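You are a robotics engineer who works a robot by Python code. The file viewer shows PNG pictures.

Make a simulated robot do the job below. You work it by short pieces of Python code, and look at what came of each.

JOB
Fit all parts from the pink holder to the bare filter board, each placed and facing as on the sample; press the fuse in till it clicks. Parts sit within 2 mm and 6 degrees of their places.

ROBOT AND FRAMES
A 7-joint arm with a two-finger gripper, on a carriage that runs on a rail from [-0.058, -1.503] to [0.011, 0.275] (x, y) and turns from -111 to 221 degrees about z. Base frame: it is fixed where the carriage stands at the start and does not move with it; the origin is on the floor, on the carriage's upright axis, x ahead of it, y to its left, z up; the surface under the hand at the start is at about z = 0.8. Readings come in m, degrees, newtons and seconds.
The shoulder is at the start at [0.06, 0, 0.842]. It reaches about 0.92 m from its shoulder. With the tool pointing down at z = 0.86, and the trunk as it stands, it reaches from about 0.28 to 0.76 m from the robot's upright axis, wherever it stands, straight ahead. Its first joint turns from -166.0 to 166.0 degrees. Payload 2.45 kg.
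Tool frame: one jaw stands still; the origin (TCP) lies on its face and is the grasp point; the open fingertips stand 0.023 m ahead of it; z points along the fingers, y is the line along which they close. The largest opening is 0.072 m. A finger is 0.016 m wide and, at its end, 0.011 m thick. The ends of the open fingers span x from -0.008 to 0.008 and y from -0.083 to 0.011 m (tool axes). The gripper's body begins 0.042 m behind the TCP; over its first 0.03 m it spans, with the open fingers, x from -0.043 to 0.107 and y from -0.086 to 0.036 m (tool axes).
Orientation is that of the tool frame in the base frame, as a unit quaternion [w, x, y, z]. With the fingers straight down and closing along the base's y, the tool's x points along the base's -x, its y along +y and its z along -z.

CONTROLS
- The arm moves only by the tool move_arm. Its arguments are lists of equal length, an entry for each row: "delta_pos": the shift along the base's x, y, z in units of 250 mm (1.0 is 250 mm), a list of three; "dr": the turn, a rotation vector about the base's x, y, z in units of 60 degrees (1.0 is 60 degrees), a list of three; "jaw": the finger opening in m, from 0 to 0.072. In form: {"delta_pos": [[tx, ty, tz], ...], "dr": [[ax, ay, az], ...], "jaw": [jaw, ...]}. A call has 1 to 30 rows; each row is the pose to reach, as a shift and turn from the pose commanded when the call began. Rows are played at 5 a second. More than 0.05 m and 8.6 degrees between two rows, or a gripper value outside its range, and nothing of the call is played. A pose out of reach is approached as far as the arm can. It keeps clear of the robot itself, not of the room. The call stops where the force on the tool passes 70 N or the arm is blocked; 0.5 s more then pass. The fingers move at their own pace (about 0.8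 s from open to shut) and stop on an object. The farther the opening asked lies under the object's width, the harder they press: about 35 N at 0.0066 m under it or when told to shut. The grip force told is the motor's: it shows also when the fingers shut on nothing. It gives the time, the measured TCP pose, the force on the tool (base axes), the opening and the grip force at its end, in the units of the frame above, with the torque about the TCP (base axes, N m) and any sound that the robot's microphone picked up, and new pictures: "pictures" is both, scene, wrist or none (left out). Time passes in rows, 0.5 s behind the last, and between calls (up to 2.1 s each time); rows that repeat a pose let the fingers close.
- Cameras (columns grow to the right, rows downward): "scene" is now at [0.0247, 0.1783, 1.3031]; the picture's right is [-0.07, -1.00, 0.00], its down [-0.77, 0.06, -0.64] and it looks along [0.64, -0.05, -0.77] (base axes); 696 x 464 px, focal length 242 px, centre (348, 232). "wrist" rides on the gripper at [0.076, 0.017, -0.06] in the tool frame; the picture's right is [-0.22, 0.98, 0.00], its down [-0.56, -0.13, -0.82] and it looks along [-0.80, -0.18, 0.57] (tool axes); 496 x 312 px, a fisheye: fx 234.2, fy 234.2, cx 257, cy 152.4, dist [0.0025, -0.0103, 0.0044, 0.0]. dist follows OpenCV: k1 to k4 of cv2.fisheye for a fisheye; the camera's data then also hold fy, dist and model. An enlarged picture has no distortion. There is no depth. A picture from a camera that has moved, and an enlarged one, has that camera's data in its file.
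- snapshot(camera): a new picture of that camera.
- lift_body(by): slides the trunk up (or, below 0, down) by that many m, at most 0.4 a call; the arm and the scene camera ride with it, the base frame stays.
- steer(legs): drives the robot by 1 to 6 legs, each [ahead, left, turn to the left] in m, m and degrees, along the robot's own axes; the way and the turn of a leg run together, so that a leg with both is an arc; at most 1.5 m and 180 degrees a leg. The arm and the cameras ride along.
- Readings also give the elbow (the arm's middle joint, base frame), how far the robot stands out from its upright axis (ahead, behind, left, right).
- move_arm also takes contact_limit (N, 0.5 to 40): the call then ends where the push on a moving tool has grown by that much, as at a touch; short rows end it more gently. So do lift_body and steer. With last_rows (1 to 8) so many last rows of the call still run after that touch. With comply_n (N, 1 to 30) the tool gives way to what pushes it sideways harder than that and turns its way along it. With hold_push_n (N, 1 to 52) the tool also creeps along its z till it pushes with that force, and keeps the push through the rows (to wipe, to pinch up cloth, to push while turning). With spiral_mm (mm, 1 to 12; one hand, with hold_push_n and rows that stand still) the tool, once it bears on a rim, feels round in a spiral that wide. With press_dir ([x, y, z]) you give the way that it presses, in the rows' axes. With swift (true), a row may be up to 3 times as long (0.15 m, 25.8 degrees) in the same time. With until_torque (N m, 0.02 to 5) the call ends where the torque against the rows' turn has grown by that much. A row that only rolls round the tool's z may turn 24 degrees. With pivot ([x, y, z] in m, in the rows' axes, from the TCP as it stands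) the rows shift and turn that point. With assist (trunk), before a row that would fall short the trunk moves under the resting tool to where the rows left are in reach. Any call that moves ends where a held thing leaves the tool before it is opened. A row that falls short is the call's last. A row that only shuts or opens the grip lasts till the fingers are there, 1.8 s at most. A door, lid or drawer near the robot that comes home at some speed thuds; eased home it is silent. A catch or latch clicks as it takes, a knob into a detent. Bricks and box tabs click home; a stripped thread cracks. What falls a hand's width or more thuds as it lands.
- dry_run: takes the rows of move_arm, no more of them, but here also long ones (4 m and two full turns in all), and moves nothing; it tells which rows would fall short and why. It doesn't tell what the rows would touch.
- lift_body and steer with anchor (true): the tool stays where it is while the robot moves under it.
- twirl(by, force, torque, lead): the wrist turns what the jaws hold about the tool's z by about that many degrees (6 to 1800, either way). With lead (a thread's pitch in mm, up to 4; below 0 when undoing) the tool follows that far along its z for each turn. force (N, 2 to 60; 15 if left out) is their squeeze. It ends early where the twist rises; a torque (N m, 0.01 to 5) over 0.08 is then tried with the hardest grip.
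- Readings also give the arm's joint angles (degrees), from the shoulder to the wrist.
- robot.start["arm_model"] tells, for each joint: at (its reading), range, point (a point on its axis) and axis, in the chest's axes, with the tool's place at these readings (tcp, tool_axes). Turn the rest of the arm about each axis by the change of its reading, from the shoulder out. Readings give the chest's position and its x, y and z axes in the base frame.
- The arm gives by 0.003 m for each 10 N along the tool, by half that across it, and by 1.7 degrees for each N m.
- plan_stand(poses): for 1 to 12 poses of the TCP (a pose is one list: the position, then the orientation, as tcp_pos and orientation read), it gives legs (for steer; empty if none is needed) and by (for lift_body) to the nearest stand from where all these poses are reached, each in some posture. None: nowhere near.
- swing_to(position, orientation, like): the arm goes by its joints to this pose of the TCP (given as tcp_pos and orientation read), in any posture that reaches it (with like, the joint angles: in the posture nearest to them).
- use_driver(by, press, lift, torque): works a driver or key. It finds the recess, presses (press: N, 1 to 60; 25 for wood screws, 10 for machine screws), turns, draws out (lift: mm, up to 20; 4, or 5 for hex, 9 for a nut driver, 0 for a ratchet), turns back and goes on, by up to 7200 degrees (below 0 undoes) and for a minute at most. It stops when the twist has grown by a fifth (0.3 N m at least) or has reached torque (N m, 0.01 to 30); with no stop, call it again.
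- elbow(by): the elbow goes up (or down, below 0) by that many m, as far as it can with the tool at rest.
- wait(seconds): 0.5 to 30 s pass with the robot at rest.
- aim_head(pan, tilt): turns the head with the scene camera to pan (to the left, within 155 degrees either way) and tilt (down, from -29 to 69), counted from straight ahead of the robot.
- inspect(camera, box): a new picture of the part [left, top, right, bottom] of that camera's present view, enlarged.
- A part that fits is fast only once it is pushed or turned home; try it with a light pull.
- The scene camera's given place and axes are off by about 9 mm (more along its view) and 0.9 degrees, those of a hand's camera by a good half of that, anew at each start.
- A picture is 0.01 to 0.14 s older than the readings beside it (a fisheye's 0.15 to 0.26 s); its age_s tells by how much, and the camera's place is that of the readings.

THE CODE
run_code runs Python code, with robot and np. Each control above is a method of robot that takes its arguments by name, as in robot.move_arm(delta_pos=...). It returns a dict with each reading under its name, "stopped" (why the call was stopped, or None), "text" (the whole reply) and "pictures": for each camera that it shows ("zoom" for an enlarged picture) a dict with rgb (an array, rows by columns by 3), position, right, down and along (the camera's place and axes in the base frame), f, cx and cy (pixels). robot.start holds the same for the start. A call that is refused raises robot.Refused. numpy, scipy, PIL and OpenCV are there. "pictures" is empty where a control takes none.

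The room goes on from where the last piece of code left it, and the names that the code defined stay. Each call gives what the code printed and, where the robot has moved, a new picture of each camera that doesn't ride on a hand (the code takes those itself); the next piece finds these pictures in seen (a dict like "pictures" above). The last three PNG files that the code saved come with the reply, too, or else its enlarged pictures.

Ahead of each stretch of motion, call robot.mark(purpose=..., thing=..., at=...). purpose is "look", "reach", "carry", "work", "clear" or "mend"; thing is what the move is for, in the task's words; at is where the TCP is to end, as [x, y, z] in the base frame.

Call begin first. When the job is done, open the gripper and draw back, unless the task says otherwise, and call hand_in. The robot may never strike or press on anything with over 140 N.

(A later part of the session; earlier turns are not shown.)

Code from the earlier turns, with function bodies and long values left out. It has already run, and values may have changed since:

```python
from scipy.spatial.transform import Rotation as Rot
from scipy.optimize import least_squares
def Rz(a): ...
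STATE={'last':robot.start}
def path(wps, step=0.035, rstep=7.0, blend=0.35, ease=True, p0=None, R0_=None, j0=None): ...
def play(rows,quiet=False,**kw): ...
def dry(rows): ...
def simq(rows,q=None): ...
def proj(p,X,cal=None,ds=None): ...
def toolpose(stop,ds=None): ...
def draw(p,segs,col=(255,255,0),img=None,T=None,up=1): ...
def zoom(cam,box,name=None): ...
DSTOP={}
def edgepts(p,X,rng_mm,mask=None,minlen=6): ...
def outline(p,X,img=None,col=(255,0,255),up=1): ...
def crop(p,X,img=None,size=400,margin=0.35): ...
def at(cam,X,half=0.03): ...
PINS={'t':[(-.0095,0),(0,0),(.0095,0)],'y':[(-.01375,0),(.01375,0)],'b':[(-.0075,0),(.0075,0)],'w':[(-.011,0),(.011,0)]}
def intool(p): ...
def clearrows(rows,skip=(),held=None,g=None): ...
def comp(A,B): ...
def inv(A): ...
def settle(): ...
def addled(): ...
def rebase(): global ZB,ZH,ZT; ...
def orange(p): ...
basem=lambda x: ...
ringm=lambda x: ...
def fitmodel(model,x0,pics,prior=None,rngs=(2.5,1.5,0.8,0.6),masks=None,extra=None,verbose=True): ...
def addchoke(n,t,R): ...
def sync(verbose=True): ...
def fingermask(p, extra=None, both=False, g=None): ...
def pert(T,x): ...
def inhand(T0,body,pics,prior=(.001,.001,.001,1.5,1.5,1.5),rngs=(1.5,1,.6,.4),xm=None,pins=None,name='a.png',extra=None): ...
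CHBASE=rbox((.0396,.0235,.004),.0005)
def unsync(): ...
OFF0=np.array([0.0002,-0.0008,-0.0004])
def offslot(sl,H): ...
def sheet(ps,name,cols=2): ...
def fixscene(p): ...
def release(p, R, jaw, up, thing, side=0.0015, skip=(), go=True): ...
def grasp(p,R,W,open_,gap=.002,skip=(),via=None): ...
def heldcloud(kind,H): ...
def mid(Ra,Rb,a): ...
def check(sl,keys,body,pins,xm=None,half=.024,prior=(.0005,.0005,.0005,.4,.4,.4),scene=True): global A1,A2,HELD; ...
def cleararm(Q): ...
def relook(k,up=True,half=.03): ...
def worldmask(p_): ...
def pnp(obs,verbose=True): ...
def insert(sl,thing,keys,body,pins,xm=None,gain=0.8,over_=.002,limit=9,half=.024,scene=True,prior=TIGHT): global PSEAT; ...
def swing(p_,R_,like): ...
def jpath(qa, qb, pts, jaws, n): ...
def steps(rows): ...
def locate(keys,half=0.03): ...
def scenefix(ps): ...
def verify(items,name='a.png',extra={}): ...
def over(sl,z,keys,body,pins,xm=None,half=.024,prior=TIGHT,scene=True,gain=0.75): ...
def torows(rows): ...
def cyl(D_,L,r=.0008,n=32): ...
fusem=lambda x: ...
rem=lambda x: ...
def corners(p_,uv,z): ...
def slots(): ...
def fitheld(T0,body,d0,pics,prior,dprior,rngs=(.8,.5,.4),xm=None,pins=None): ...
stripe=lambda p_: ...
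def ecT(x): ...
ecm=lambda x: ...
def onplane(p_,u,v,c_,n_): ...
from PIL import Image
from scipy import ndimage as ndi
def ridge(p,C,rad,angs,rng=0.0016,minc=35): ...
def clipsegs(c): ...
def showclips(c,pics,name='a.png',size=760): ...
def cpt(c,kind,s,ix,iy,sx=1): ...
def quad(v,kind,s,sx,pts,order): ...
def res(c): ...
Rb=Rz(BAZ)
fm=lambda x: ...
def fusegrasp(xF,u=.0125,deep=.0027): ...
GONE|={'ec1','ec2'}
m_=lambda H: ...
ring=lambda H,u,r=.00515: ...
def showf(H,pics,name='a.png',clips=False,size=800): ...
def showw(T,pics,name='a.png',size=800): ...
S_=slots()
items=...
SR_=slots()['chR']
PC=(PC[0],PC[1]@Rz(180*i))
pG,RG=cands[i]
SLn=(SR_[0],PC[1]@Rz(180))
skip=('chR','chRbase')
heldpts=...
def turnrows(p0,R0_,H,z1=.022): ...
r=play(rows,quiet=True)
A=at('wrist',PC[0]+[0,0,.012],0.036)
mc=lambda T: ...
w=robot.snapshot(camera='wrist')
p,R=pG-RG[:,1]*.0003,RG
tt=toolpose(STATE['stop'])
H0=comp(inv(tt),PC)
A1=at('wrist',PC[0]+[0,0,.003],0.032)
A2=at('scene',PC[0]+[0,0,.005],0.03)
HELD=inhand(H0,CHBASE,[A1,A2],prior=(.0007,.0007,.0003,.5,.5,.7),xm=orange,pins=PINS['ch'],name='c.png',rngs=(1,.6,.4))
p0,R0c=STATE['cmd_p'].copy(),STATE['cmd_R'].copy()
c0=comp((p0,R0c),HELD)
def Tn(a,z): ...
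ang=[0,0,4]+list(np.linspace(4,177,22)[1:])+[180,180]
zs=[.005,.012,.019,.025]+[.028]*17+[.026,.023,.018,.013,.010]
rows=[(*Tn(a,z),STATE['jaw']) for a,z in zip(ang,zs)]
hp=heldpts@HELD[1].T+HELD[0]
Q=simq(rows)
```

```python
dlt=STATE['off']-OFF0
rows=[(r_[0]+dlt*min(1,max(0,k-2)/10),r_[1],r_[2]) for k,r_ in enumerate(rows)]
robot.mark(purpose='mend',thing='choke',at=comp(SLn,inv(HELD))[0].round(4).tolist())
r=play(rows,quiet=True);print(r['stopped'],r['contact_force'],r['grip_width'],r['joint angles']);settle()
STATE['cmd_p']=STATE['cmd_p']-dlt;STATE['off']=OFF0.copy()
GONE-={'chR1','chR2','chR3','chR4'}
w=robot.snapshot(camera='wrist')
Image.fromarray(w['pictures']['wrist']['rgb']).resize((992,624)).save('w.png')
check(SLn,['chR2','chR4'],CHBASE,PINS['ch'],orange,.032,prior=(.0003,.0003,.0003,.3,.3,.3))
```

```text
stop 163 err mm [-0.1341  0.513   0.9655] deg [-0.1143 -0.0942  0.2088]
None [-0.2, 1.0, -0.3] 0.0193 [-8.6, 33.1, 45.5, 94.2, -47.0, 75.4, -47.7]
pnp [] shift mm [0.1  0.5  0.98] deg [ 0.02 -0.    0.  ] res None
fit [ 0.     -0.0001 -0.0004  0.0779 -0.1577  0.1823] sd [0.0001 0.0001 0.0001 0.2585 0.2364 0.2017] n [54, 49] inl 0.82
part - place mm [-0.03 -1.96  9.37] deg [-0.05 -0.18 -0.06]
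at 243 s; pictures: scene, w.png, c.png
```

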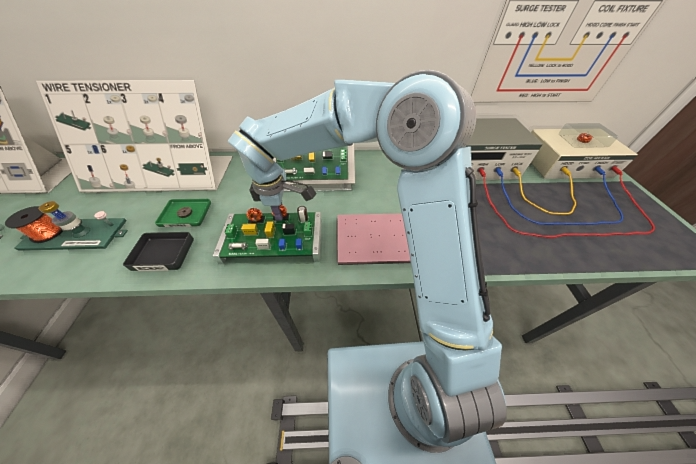

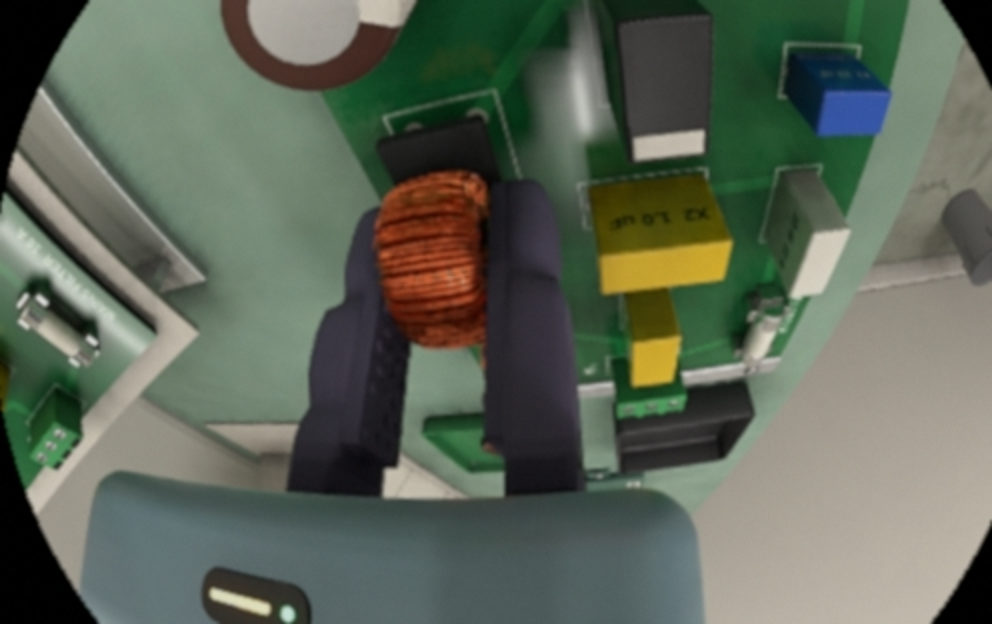

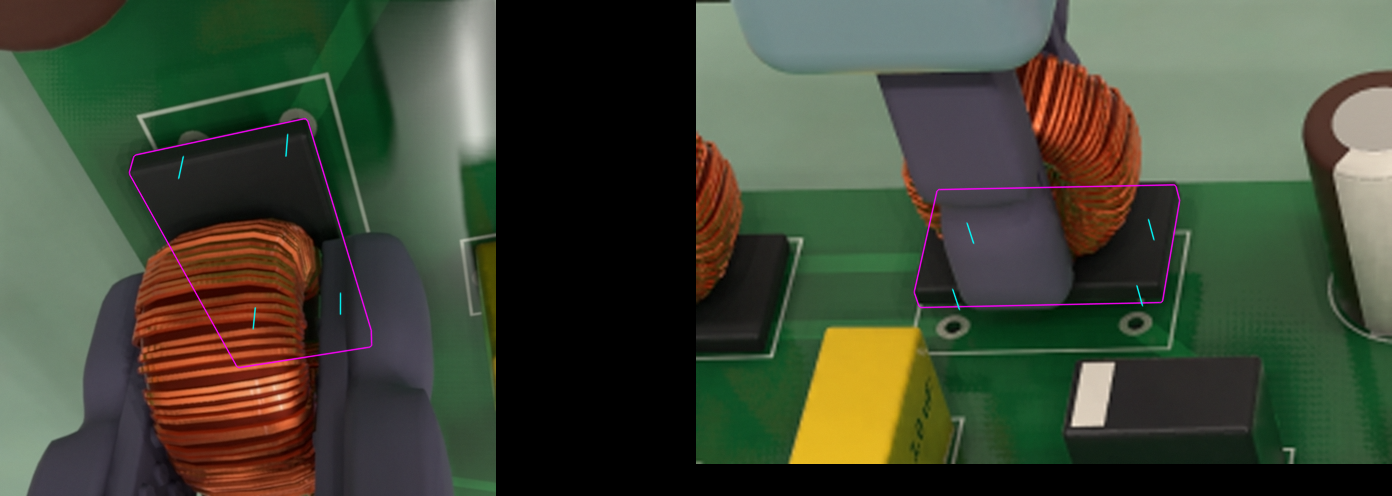

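```python
HELD=comp(inv((p0,R0c)),c0);print(HELD[0]*1000)
def lineridge(p,a,b,n,rng=.002,minc=25):
    g=p['rgb'].astype(float)[...,[0,2]].mean(2);out=[];d=(b-a)/np.linalg.norm(b-a);nn=np.array([-d[1],d[0],0])
    for t in np.linspace(.06,.94,n):
        rr=np.linspace(-rng,rng,41);X=a+(b-a)*t+np.outer(rr,nn);uv=proj(p,X)
        if uv.min()<1 or uv[:,0].max()>g.shape[1]-2 or uv[:,1].max()>g.shape[0]-2:continue
        v=ndi.map_coordinates(g,[uv[:,1],uv[:,0]],order=1);k=v.argmax()
        if k<4 or k>36:continue
        b0,b1=v[max(0,k-8):max(1,k-4)].mean(),v[min(40,k+5):k+9].mean()
        if v[k]-max(b0,b1)<minc or abs(b0-b1)>35:continue
        w=np.clip(v-(v[k]+max(b0,b1))/2,0,None)
        if (w>0).sum()>9:continue
        out.append((a,nn,(uv*w[:,None]).sum(0)/w.sum(),(rr*w).sum()/w.sum()))
    return out
def frame(c,hx,hy):
    P=[c+Rb@np.array([sx*hx,sy*hy,0]) for sx,sy in((1,1),(-1,1),(-1,-1),(1,-1))];return [(P[i],P[(i+1)%4]) for i in range(4)]
scenefix([A2])
for a,b in frame(SR_[0],.0133,.0213):
    for q in(A2,A1):
        o=lineridge(q,a,b,20,.003);print(q['cam'],len(o),np.round([o_[3]*1000 for o_ in o],2))
```

```text
[ 1.0736 -9.5435 30.6204]
scene fix n 2 [-0.0202  0.0191 -0.076 ] [-0.0009  0.0076  0.0008]
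scene 4 [-0.16 -0.08 -0.18 -0.1 ]
wrist 0 []
scene 17 [ 0.1   0.05  0.02  0.01  0.02  0.06  0.14  0.18  0.17  0.17  0.15  0.11  0.05 -0.59  0.03  0.09  0.16]
wrist 13 [-0.58 -0.57 -0.56 -0.57 -0.57 -0.57 -0.58 -0.56 -0.56 -0.56  0.49 -0.58 -0.57]
scene 20 [0.12 0.08 0.12 0.11 0.07 0.12 0.08 0.06 0.12 0.08 0.07 0.13 0.08 0.06 0.11 0.04 0.04 0.11 0.04 0.06]
wrist 20 [-0.13 -0.13 -0.13 -0.14 -0.13 -0.14 -0.13 -0.14 -0.14 -0.15 -0.15 -0.15 -0.15 -0.14 -0.15 -0.14 -0.15 -0.15 -0.16 -0.15]
scene 2 [-0.02 -1.45]
wrist 2 [0.54 0.52]
at 243 s; pictures: none, as the robot has not moved
```

```python
def locframe(A1,A2):
    s_=STATE['stop'];key=('wrist',s_);x=np.r_[0,0,0,np.array(STATE['last']['tcp_pos'])-toolpose(s_,{})[0]];DSTOP[key]=x
    pr=np.r_[np.full(3,np.radians(.08)),np.full(3,.0012)]
    for rg in(2.0,1.0,.6,.4):
        ob=[o for a,b in frame(SR_[0],.01322,.02122) for o in lineridge(A1,a,b,20,.003)]
        body=lambda x:mc(comp(toolpose(s_,{key:x}),HELD))
        fm_=fingermask(intool(A2),orange(A2),both=True,g=STATE['last']['grip_width'])
        e=edgepts(A2,body(x),rg,fm_);i,j,a,c,nrm,sc=map(np.array,zip(*e))
        def res(y):
            r=[y[:3]/pr[:3],(toolpose(s_,{key:y})[0]-STATE['last']['tcp_pos'])/.0012]
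            for a0,nn,uv,_ in ob:
                d=np.array([nn[1],-nn[0],0]);P=proj(A1,np.array([a0,a0+d*.02]),None,{key:y});t=(P[1]-P[0])/np.linalg.norm(P[1]-P[0]);r.append([((uv-P[0])[0]*t[1]-(uv-P[0])[1]*t[0])/1.0])
            uv=proj(A2,body(y));r.append(((uv[i]*(1-a[:,None])+uv[j]*a[:,None]-c)*nrm).sum(1)/1.5)
            return np.concatenate(r)
        s=least_squares(res,x,x_scale=1e-3,loss='cauchy',f_scale=1.5);x=s.x;DSTOP[key]=x
    print('n',len(ob),len(e),'shift',(x[3:]*1000).round(2),np.degrees(x[:3]).round(2),'med res',np.median(np.abs(s.fun)).round(2))
    offslot(SLn,HELD);T=comp(toolpose(s_),HELD)
    sheet([draw(q,frame(SR_[0],.01322,.02122),(255,0,0),outline(q,mc(T))) for q in(A1,A2)],'c.png',2)
locframe(A1,A2)
```

```text
n 35 49 shift [0.69 0.49 1.42] [ 0.01  0.01 -0.  ] med res 0.09
part - place mm [ 0.49 -1.93  9.42] deg [-0.21 -0.08  0.12]
at 243 s; pictures: c.png
```

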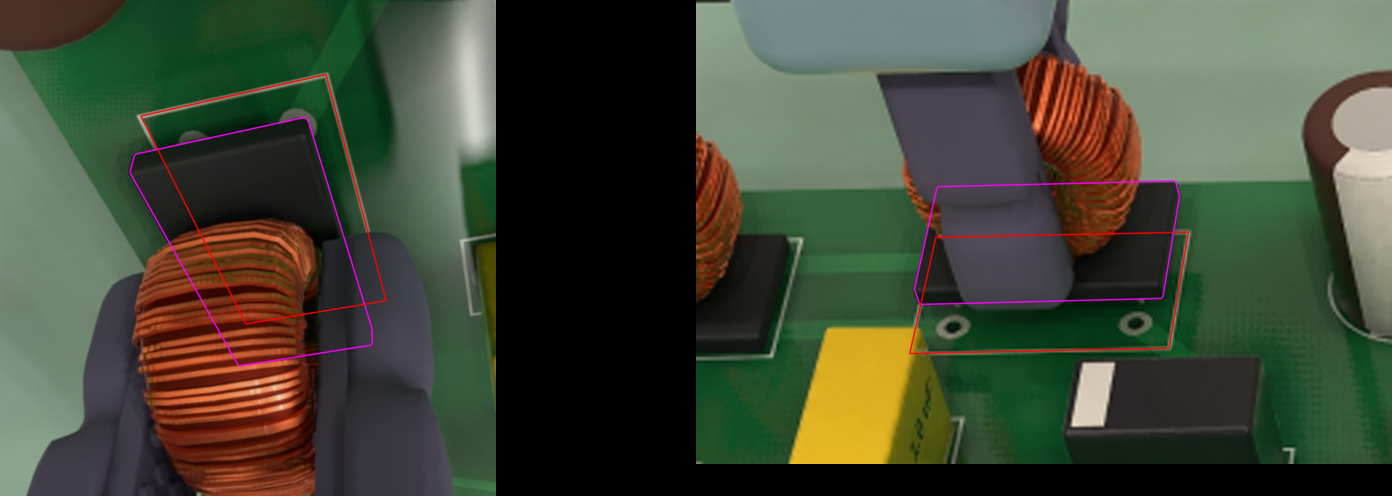

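```python
def lookch():
    global A1,A2
    zoom('wrist',[200,100,300,200]);c=SR_[0]+[0,0,.005];A1=at('wrist',c,.032);A2=at('scene',c,.036);locframe(A1,A2)
sync();p,R=comp(SLn,inv(HELD));e=(STATE['cmd_p']-p)*[1,1,0]
robot.mark(purpose='mend',thing='choke',at=p.round(4).tolist())
r=play(path([(p+0.15*e+[0,0,.0068],R,None,.003)]),quiet=True);print(r['stopped'],r['contact_force']);settle();lookch()
```

```text
true-cmd mm [ 0.44 -1.84 -0.6 ] deg [-0.21 -0.08  0.12] total [ 0.6 -2.6 -1. ]
stop 165 err mm [ 0.3922  1.362  -0.2407] deg [-0.1143 -0.0942  0.2088]
None [0.6, 1.2, 0.0]
n 35 49 shift [0.06 0.55 1.05] [0.   0.   0.02] med res 0.14
part - place mm [0.73 0.2  7.05] deg [-0.26  0.    0.05]
at 244 s; pictures: scene, c.png
```

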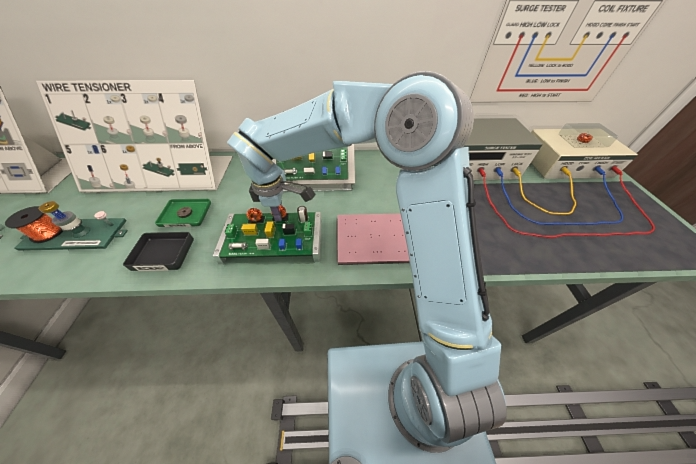

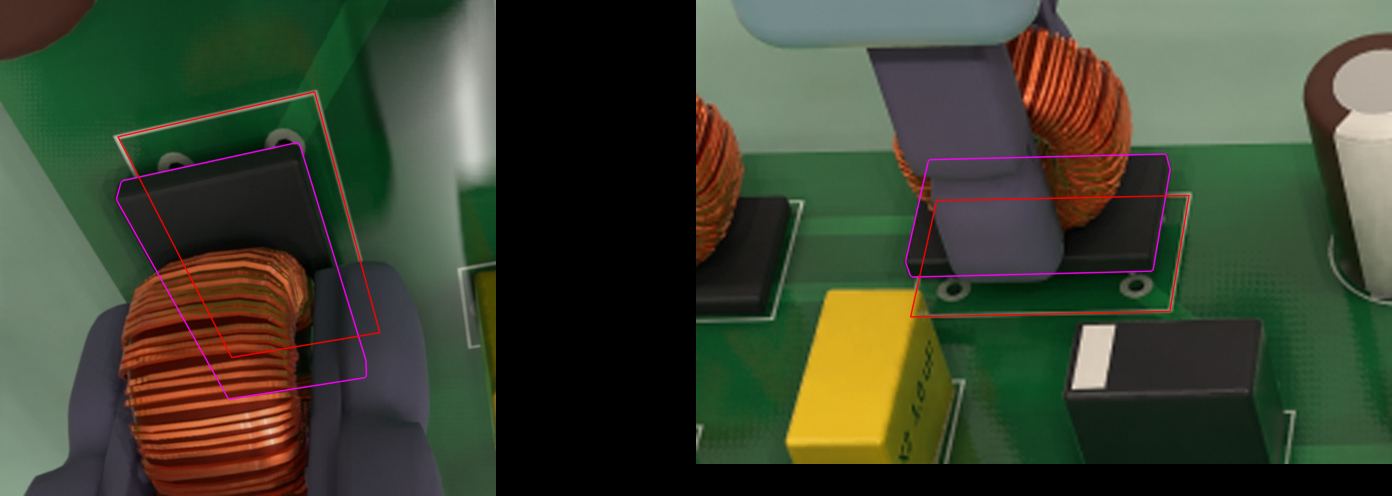

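```python
sync();p,R=comp(SLn,inv(HELD));e=(STATE['cmd_p']-p)*[1,1,0];p=p+0.1*e
robot.mark(purpose='work',thing='choke',at=p.round(4).tolist())
r=play([(p+[0,0,z],R,STATE['jaw']) for z in(.0059,.004,.002,0,-.002)],quiet=True,contact_limit=9);print(r['stopped'],r['contact_force'],r['ft_torque']);PSEAT=(p,R)
lookch()
```

```text
true-cmd mm [0.66 0.61 0.24] deg [-0.26  0.    0.05] total [ 1.3 -2.  -0.8]
stop 167 err mm [-0.9139  0.6525  2.0593] deg [ 0.2887 -0.1841  0.0463]
None [0.6, 0.6, 4.6] [-0.13, 0.01, 0.03]
n 30 40 shift [-0.67  8.66  4.78] [-5.63 -0.01 -0.01] med res 0.36
part - place mm [ 0.04 -1.11 -2.25] deg [-5.55 -0.18  0.01]
at 245 s; pictures: scene, c.png
```

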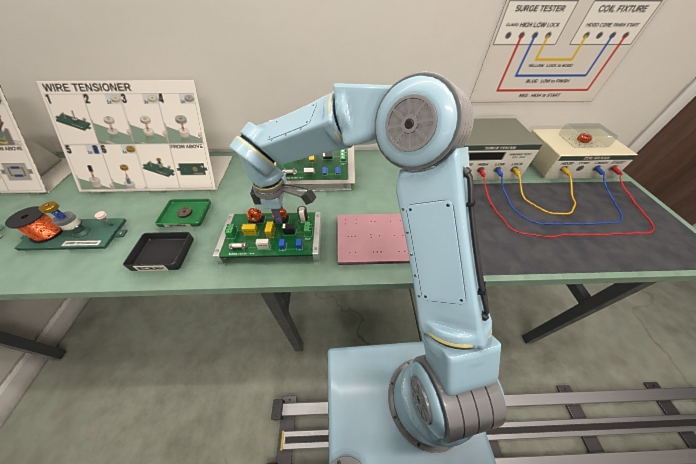

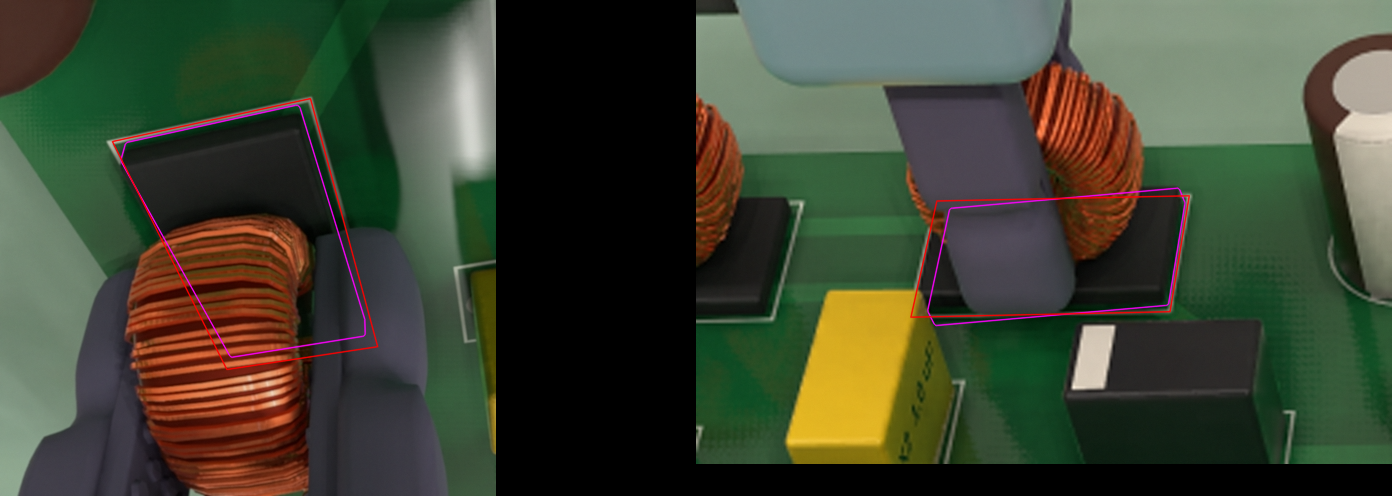

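```python
key=('wrist',STATE['stop']);DSTOP[key]=np.r_[0,0,0,np.array(STATE['last']['tcp_pos'])-toolpose(STATE['stop'],{})[0]]+np.r_[0,0,0,.0002,0,.0003]
offslot(SLn,HELD)
m=lambda x:CHBASE@pert(SLn,x)[1].T+pert(SLn,x)[0]
x=fitmodel(m,np.zeros(6),[A2],prior=[.0005,.0005,.0005,.3,.3,1],rngs=(.7,.5,.4),masks=[fingermask(intool(A2),orange(A2),both=True,g=.0193)])
sheet([outline(crop(q,m(np.zeros(6)),size=800,margin=.15),m(np.zeros(6))) for q in(A1,A2)],'c.png',2)
p,R=PSEAT
rr=release(p,R,.028,[p+R[:,1]*.0025+[0,0,.018],p+R[:,1]*.003+[0,0,.045],np.array([.43,.30,.97])],'choke',side=.002,skip=('chR','chRbase'),go=False)
for r_ in rr:print(r_[0].round(4),r_[2])
```

```text
part - place mm [-0.55  0.73  0.39] deg [ 0.07 -0.17  0.01]
fit [ 0.0001 -0.0003  0.0001  0.08   -0.0265 -0.248 ] sd [0.0003 0.0001 0.0003 0.2612 0.2605 0.3236] n [47] inl 0.96
  path: fix/yB 6.8@1; mov/board 7.6@0; fix/board 7.7@0; fix/relayS 15.2@0
[0.4588 0.324  0.8648] 0.009000000000000001
[0.4588 0.324  0.8648] 0.028
[0.4568 0.3241 0.867 ] 0.028
[0.4562 0.3242 0.8895] 0.028
[0.4535 0.3219 0.9111] 0.028
[0.4467 0.3156 0.9312] 0.028
[0.4383 0.3078 0.9506] 0.028
[0.43 0.3  0.97] 0.028
at 245 s; pictures: c.png
```

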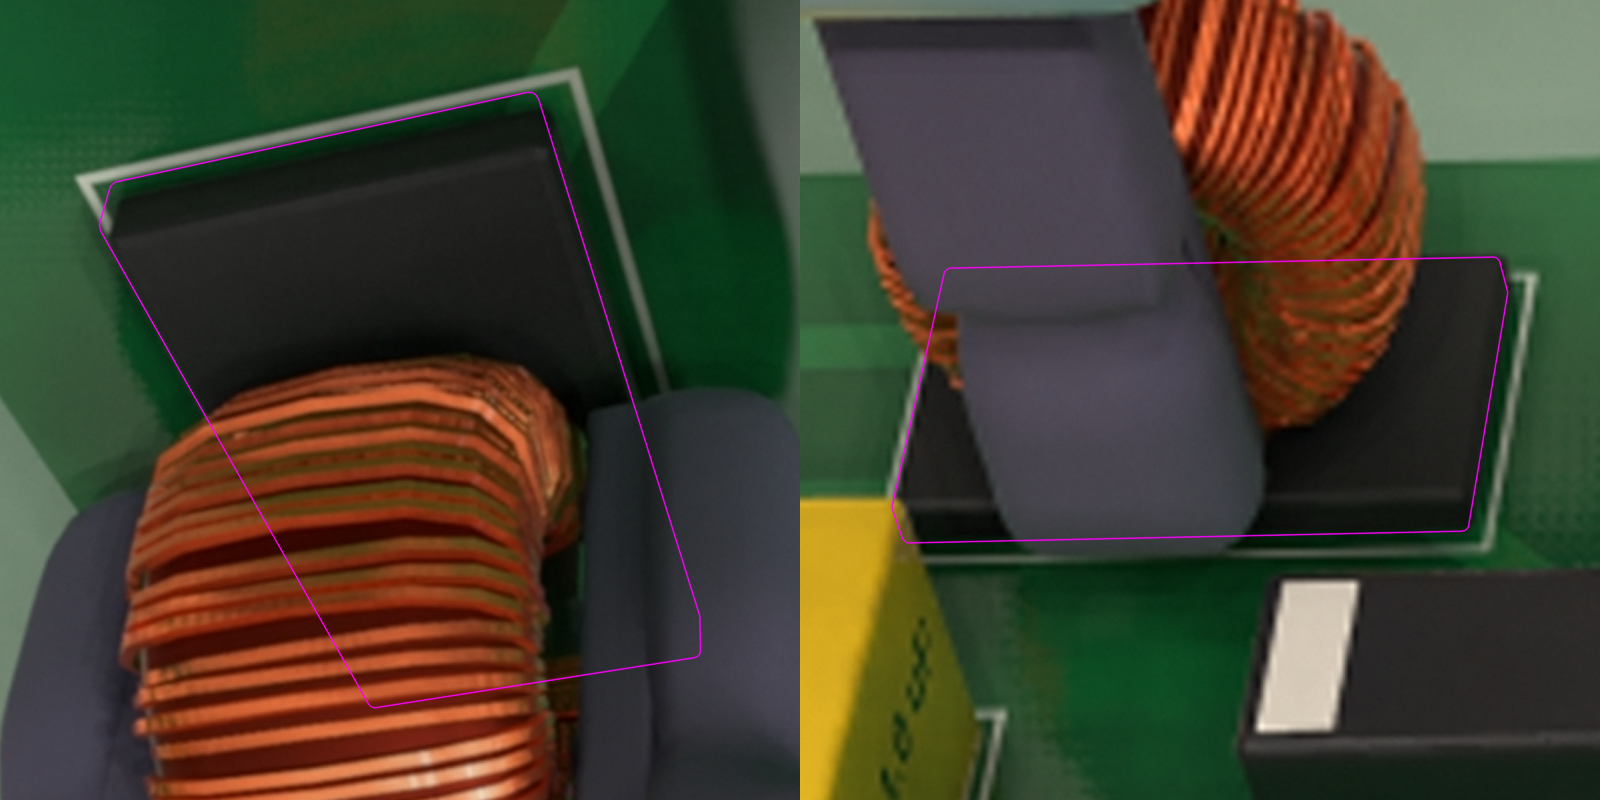

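```python
q_=p+R[:,1]*.0022
end=np.array([.455,.324,.98])
rr=[(p,R,STATE['jaw']),(p,R,.028),(q_+[0,0,.003],R,.028)]+path([(q_+R[:,1]*.0006+[0,0,.04],R,.028,.018),(end,R,.05,.03)],p0=q_+[0,0,.003],R0_=R,j0=.028)
robot.mark(purpose='clear',thing='choke',at=end.tolist())
r=play(rr,quiet=True);print(r['stopped'],r['contact_force'],r['grip_width'],[l for l in r['text'].split('\n') if 'heard' in l]);settle()
GONE|={'chR1','chR2','chR3','chR4'}
zb=zoom('scene',[208,195,328,275]);Image.fromarray(zb['rgb']).resize((1392,928),Image.BICUBIC).save('b.png')
ims=[]
for k,body in items:
    sl=S_[k];c=sl[0]+[0,0,.018 if k in('ec','chL','chR') else 0 if k=='fuse' else .01]
    pics=[at('scene',c,.03)]
    m=lambda x:body@pert(sl,x)[1].T+pert(sl,x)[0]
    x=fitmodel(m,np.zeros(6),pics,prior=[.001,.001,.0002,.3,.3,2],rngs=(.9,.6,.4),verbose=False,masks=[orange(p_) for p_ in pics] if k[:2]=='ch' else None)
    print(k,'mm',(x[:3]*1000).round(2),'deg',x[3:].round(2))
    q=crop(pics[0],m(np.zeros(6)),size=400,margin=.3);ims.append(outline(q,m(np.zeros(6))))
sheet(ims,'a.png',4)
Image.fromarray(np.r_[robot.start['pictures']['scene']['rgb'],robot.snapshot(camera='scene')['pictures']['scene']['rgb']]).save('c.png')
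```

```text
stop 168 err mm [ 0.1 -1.7 -1.1] deg [ 0.3682 -0.2667  0.2083]
None [-0.2, -0.6, 0.4] 0.0504 []
chL mm [-0.49 -0.13  0.02] deg [ 0.13 -0.08 -0.28]
chR mm [ 0.15 -0.35  0.03] deg [ 0.04 -0.05 -0.16]
IN mm [0.02 0.54 0.01] deg [ 0.01 -0.    1.56]
OUT mm [-0.06 -0.6   0.02] deg [-0.3   0.04 -1.17]
yA mm [ 0.75  0.65 -0.01] deg [-0.01 -0.11 -0.31]
yB mm [-0.33 -0.15 -0.03] deg [-0.    0.01 -1.41]
relay mm [-0.15 -0.49 -0.03] deg [0.04 0.06 0.09]
w mm [ 0.84 -0.53 -0.02] deg [-0.07 -0.22 -0.16]
bA mm [0.75 0.49 0.02] deg [-0.05 -0.    0.11]
bB mm [0.69 0.28 0.02] deg [-0.11 -0.    1.16]
ec mm [-0.72  0.21 -0.06] deg [-0.   -0.02 -1.96]
fuse mm [ 0.53 -0.02 -0.01] deg [-0.    0.03  0.26]
at 248 s; pictures: scene, b.png, a.png, c.png
```

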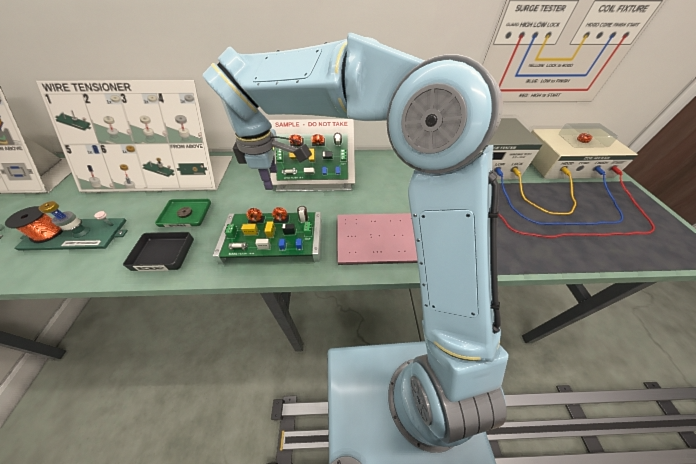

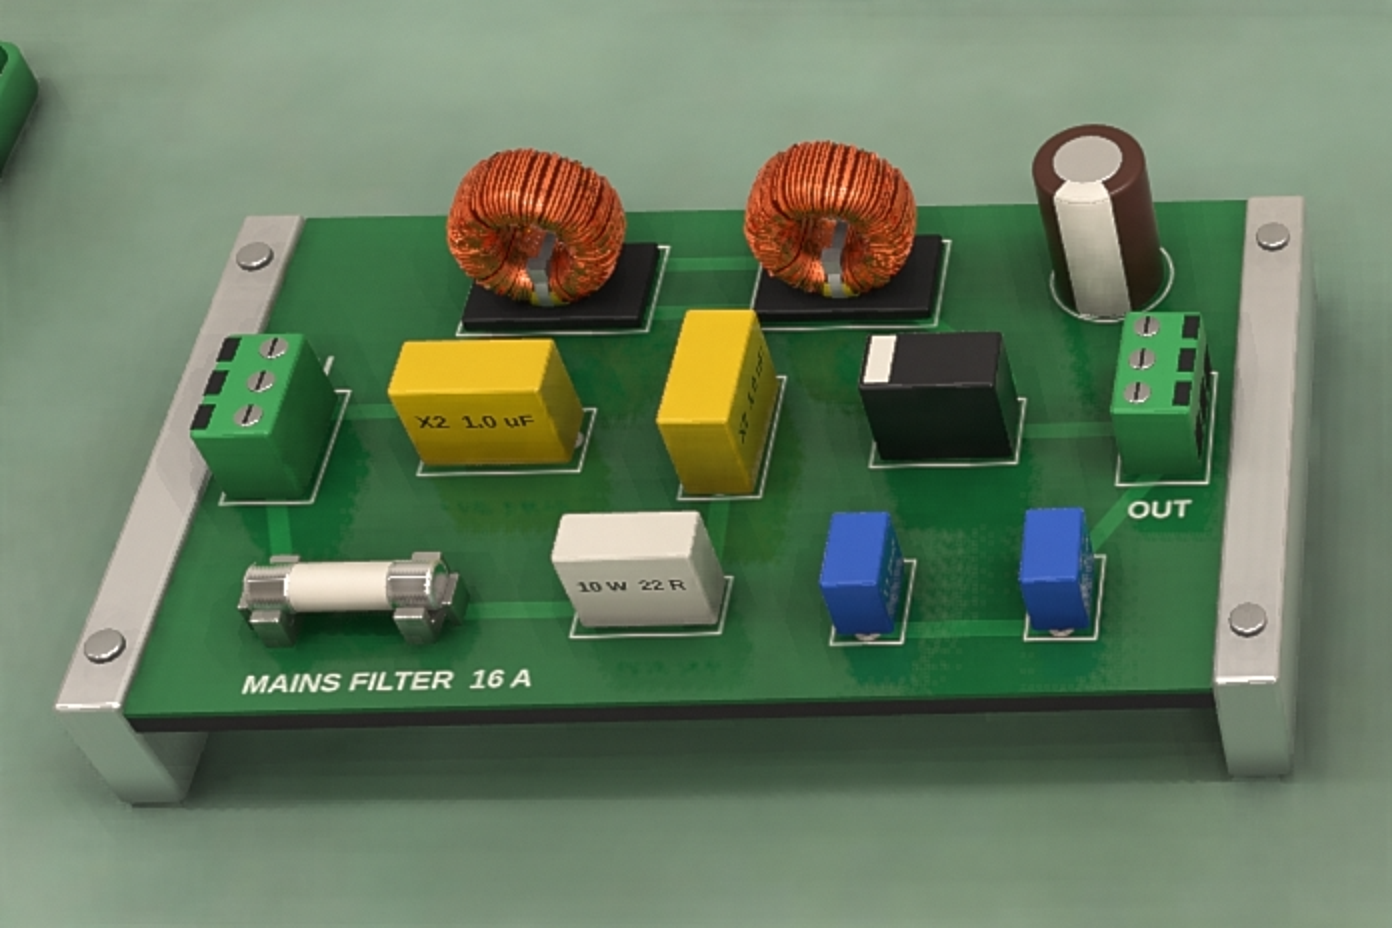

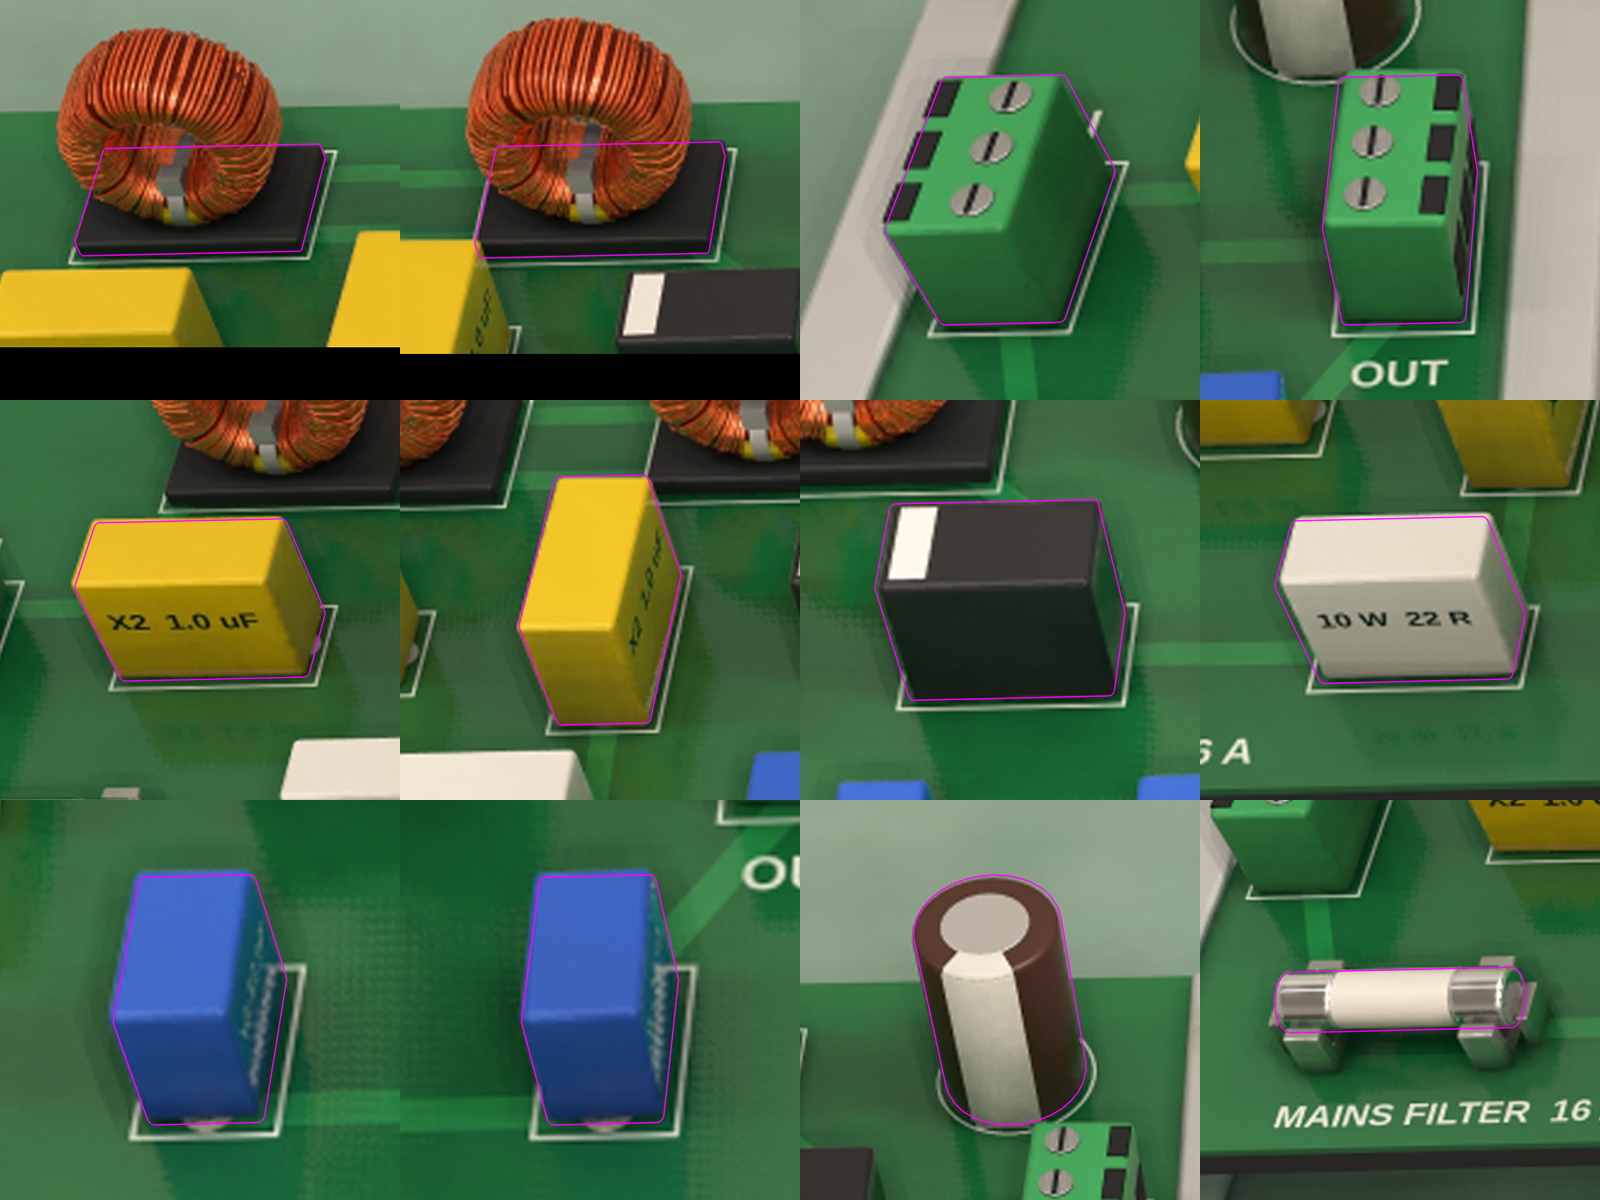

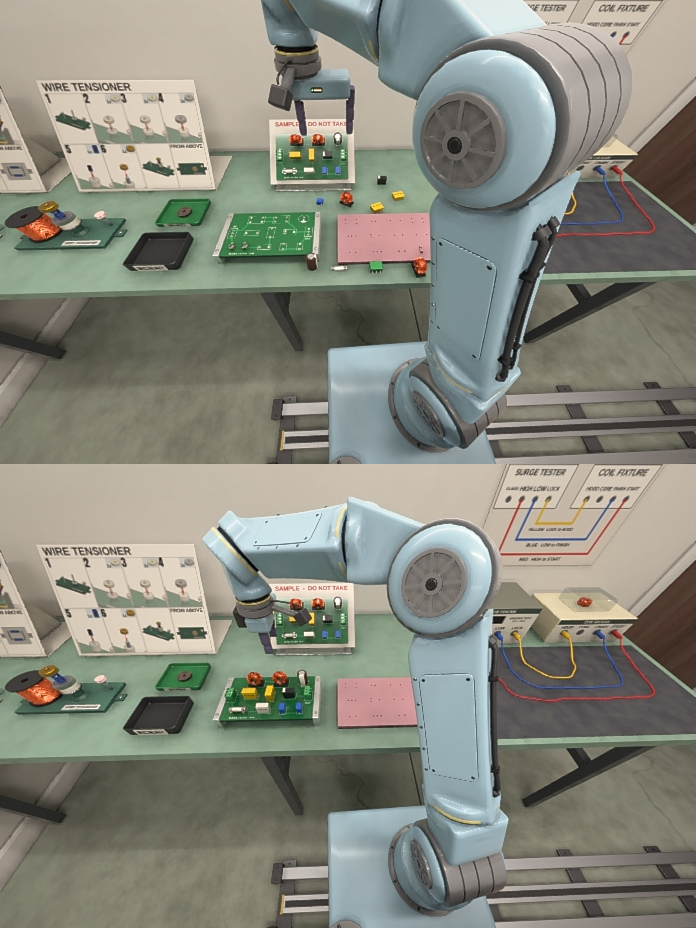

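Request:
hand_in()

```text
Handed in.
```

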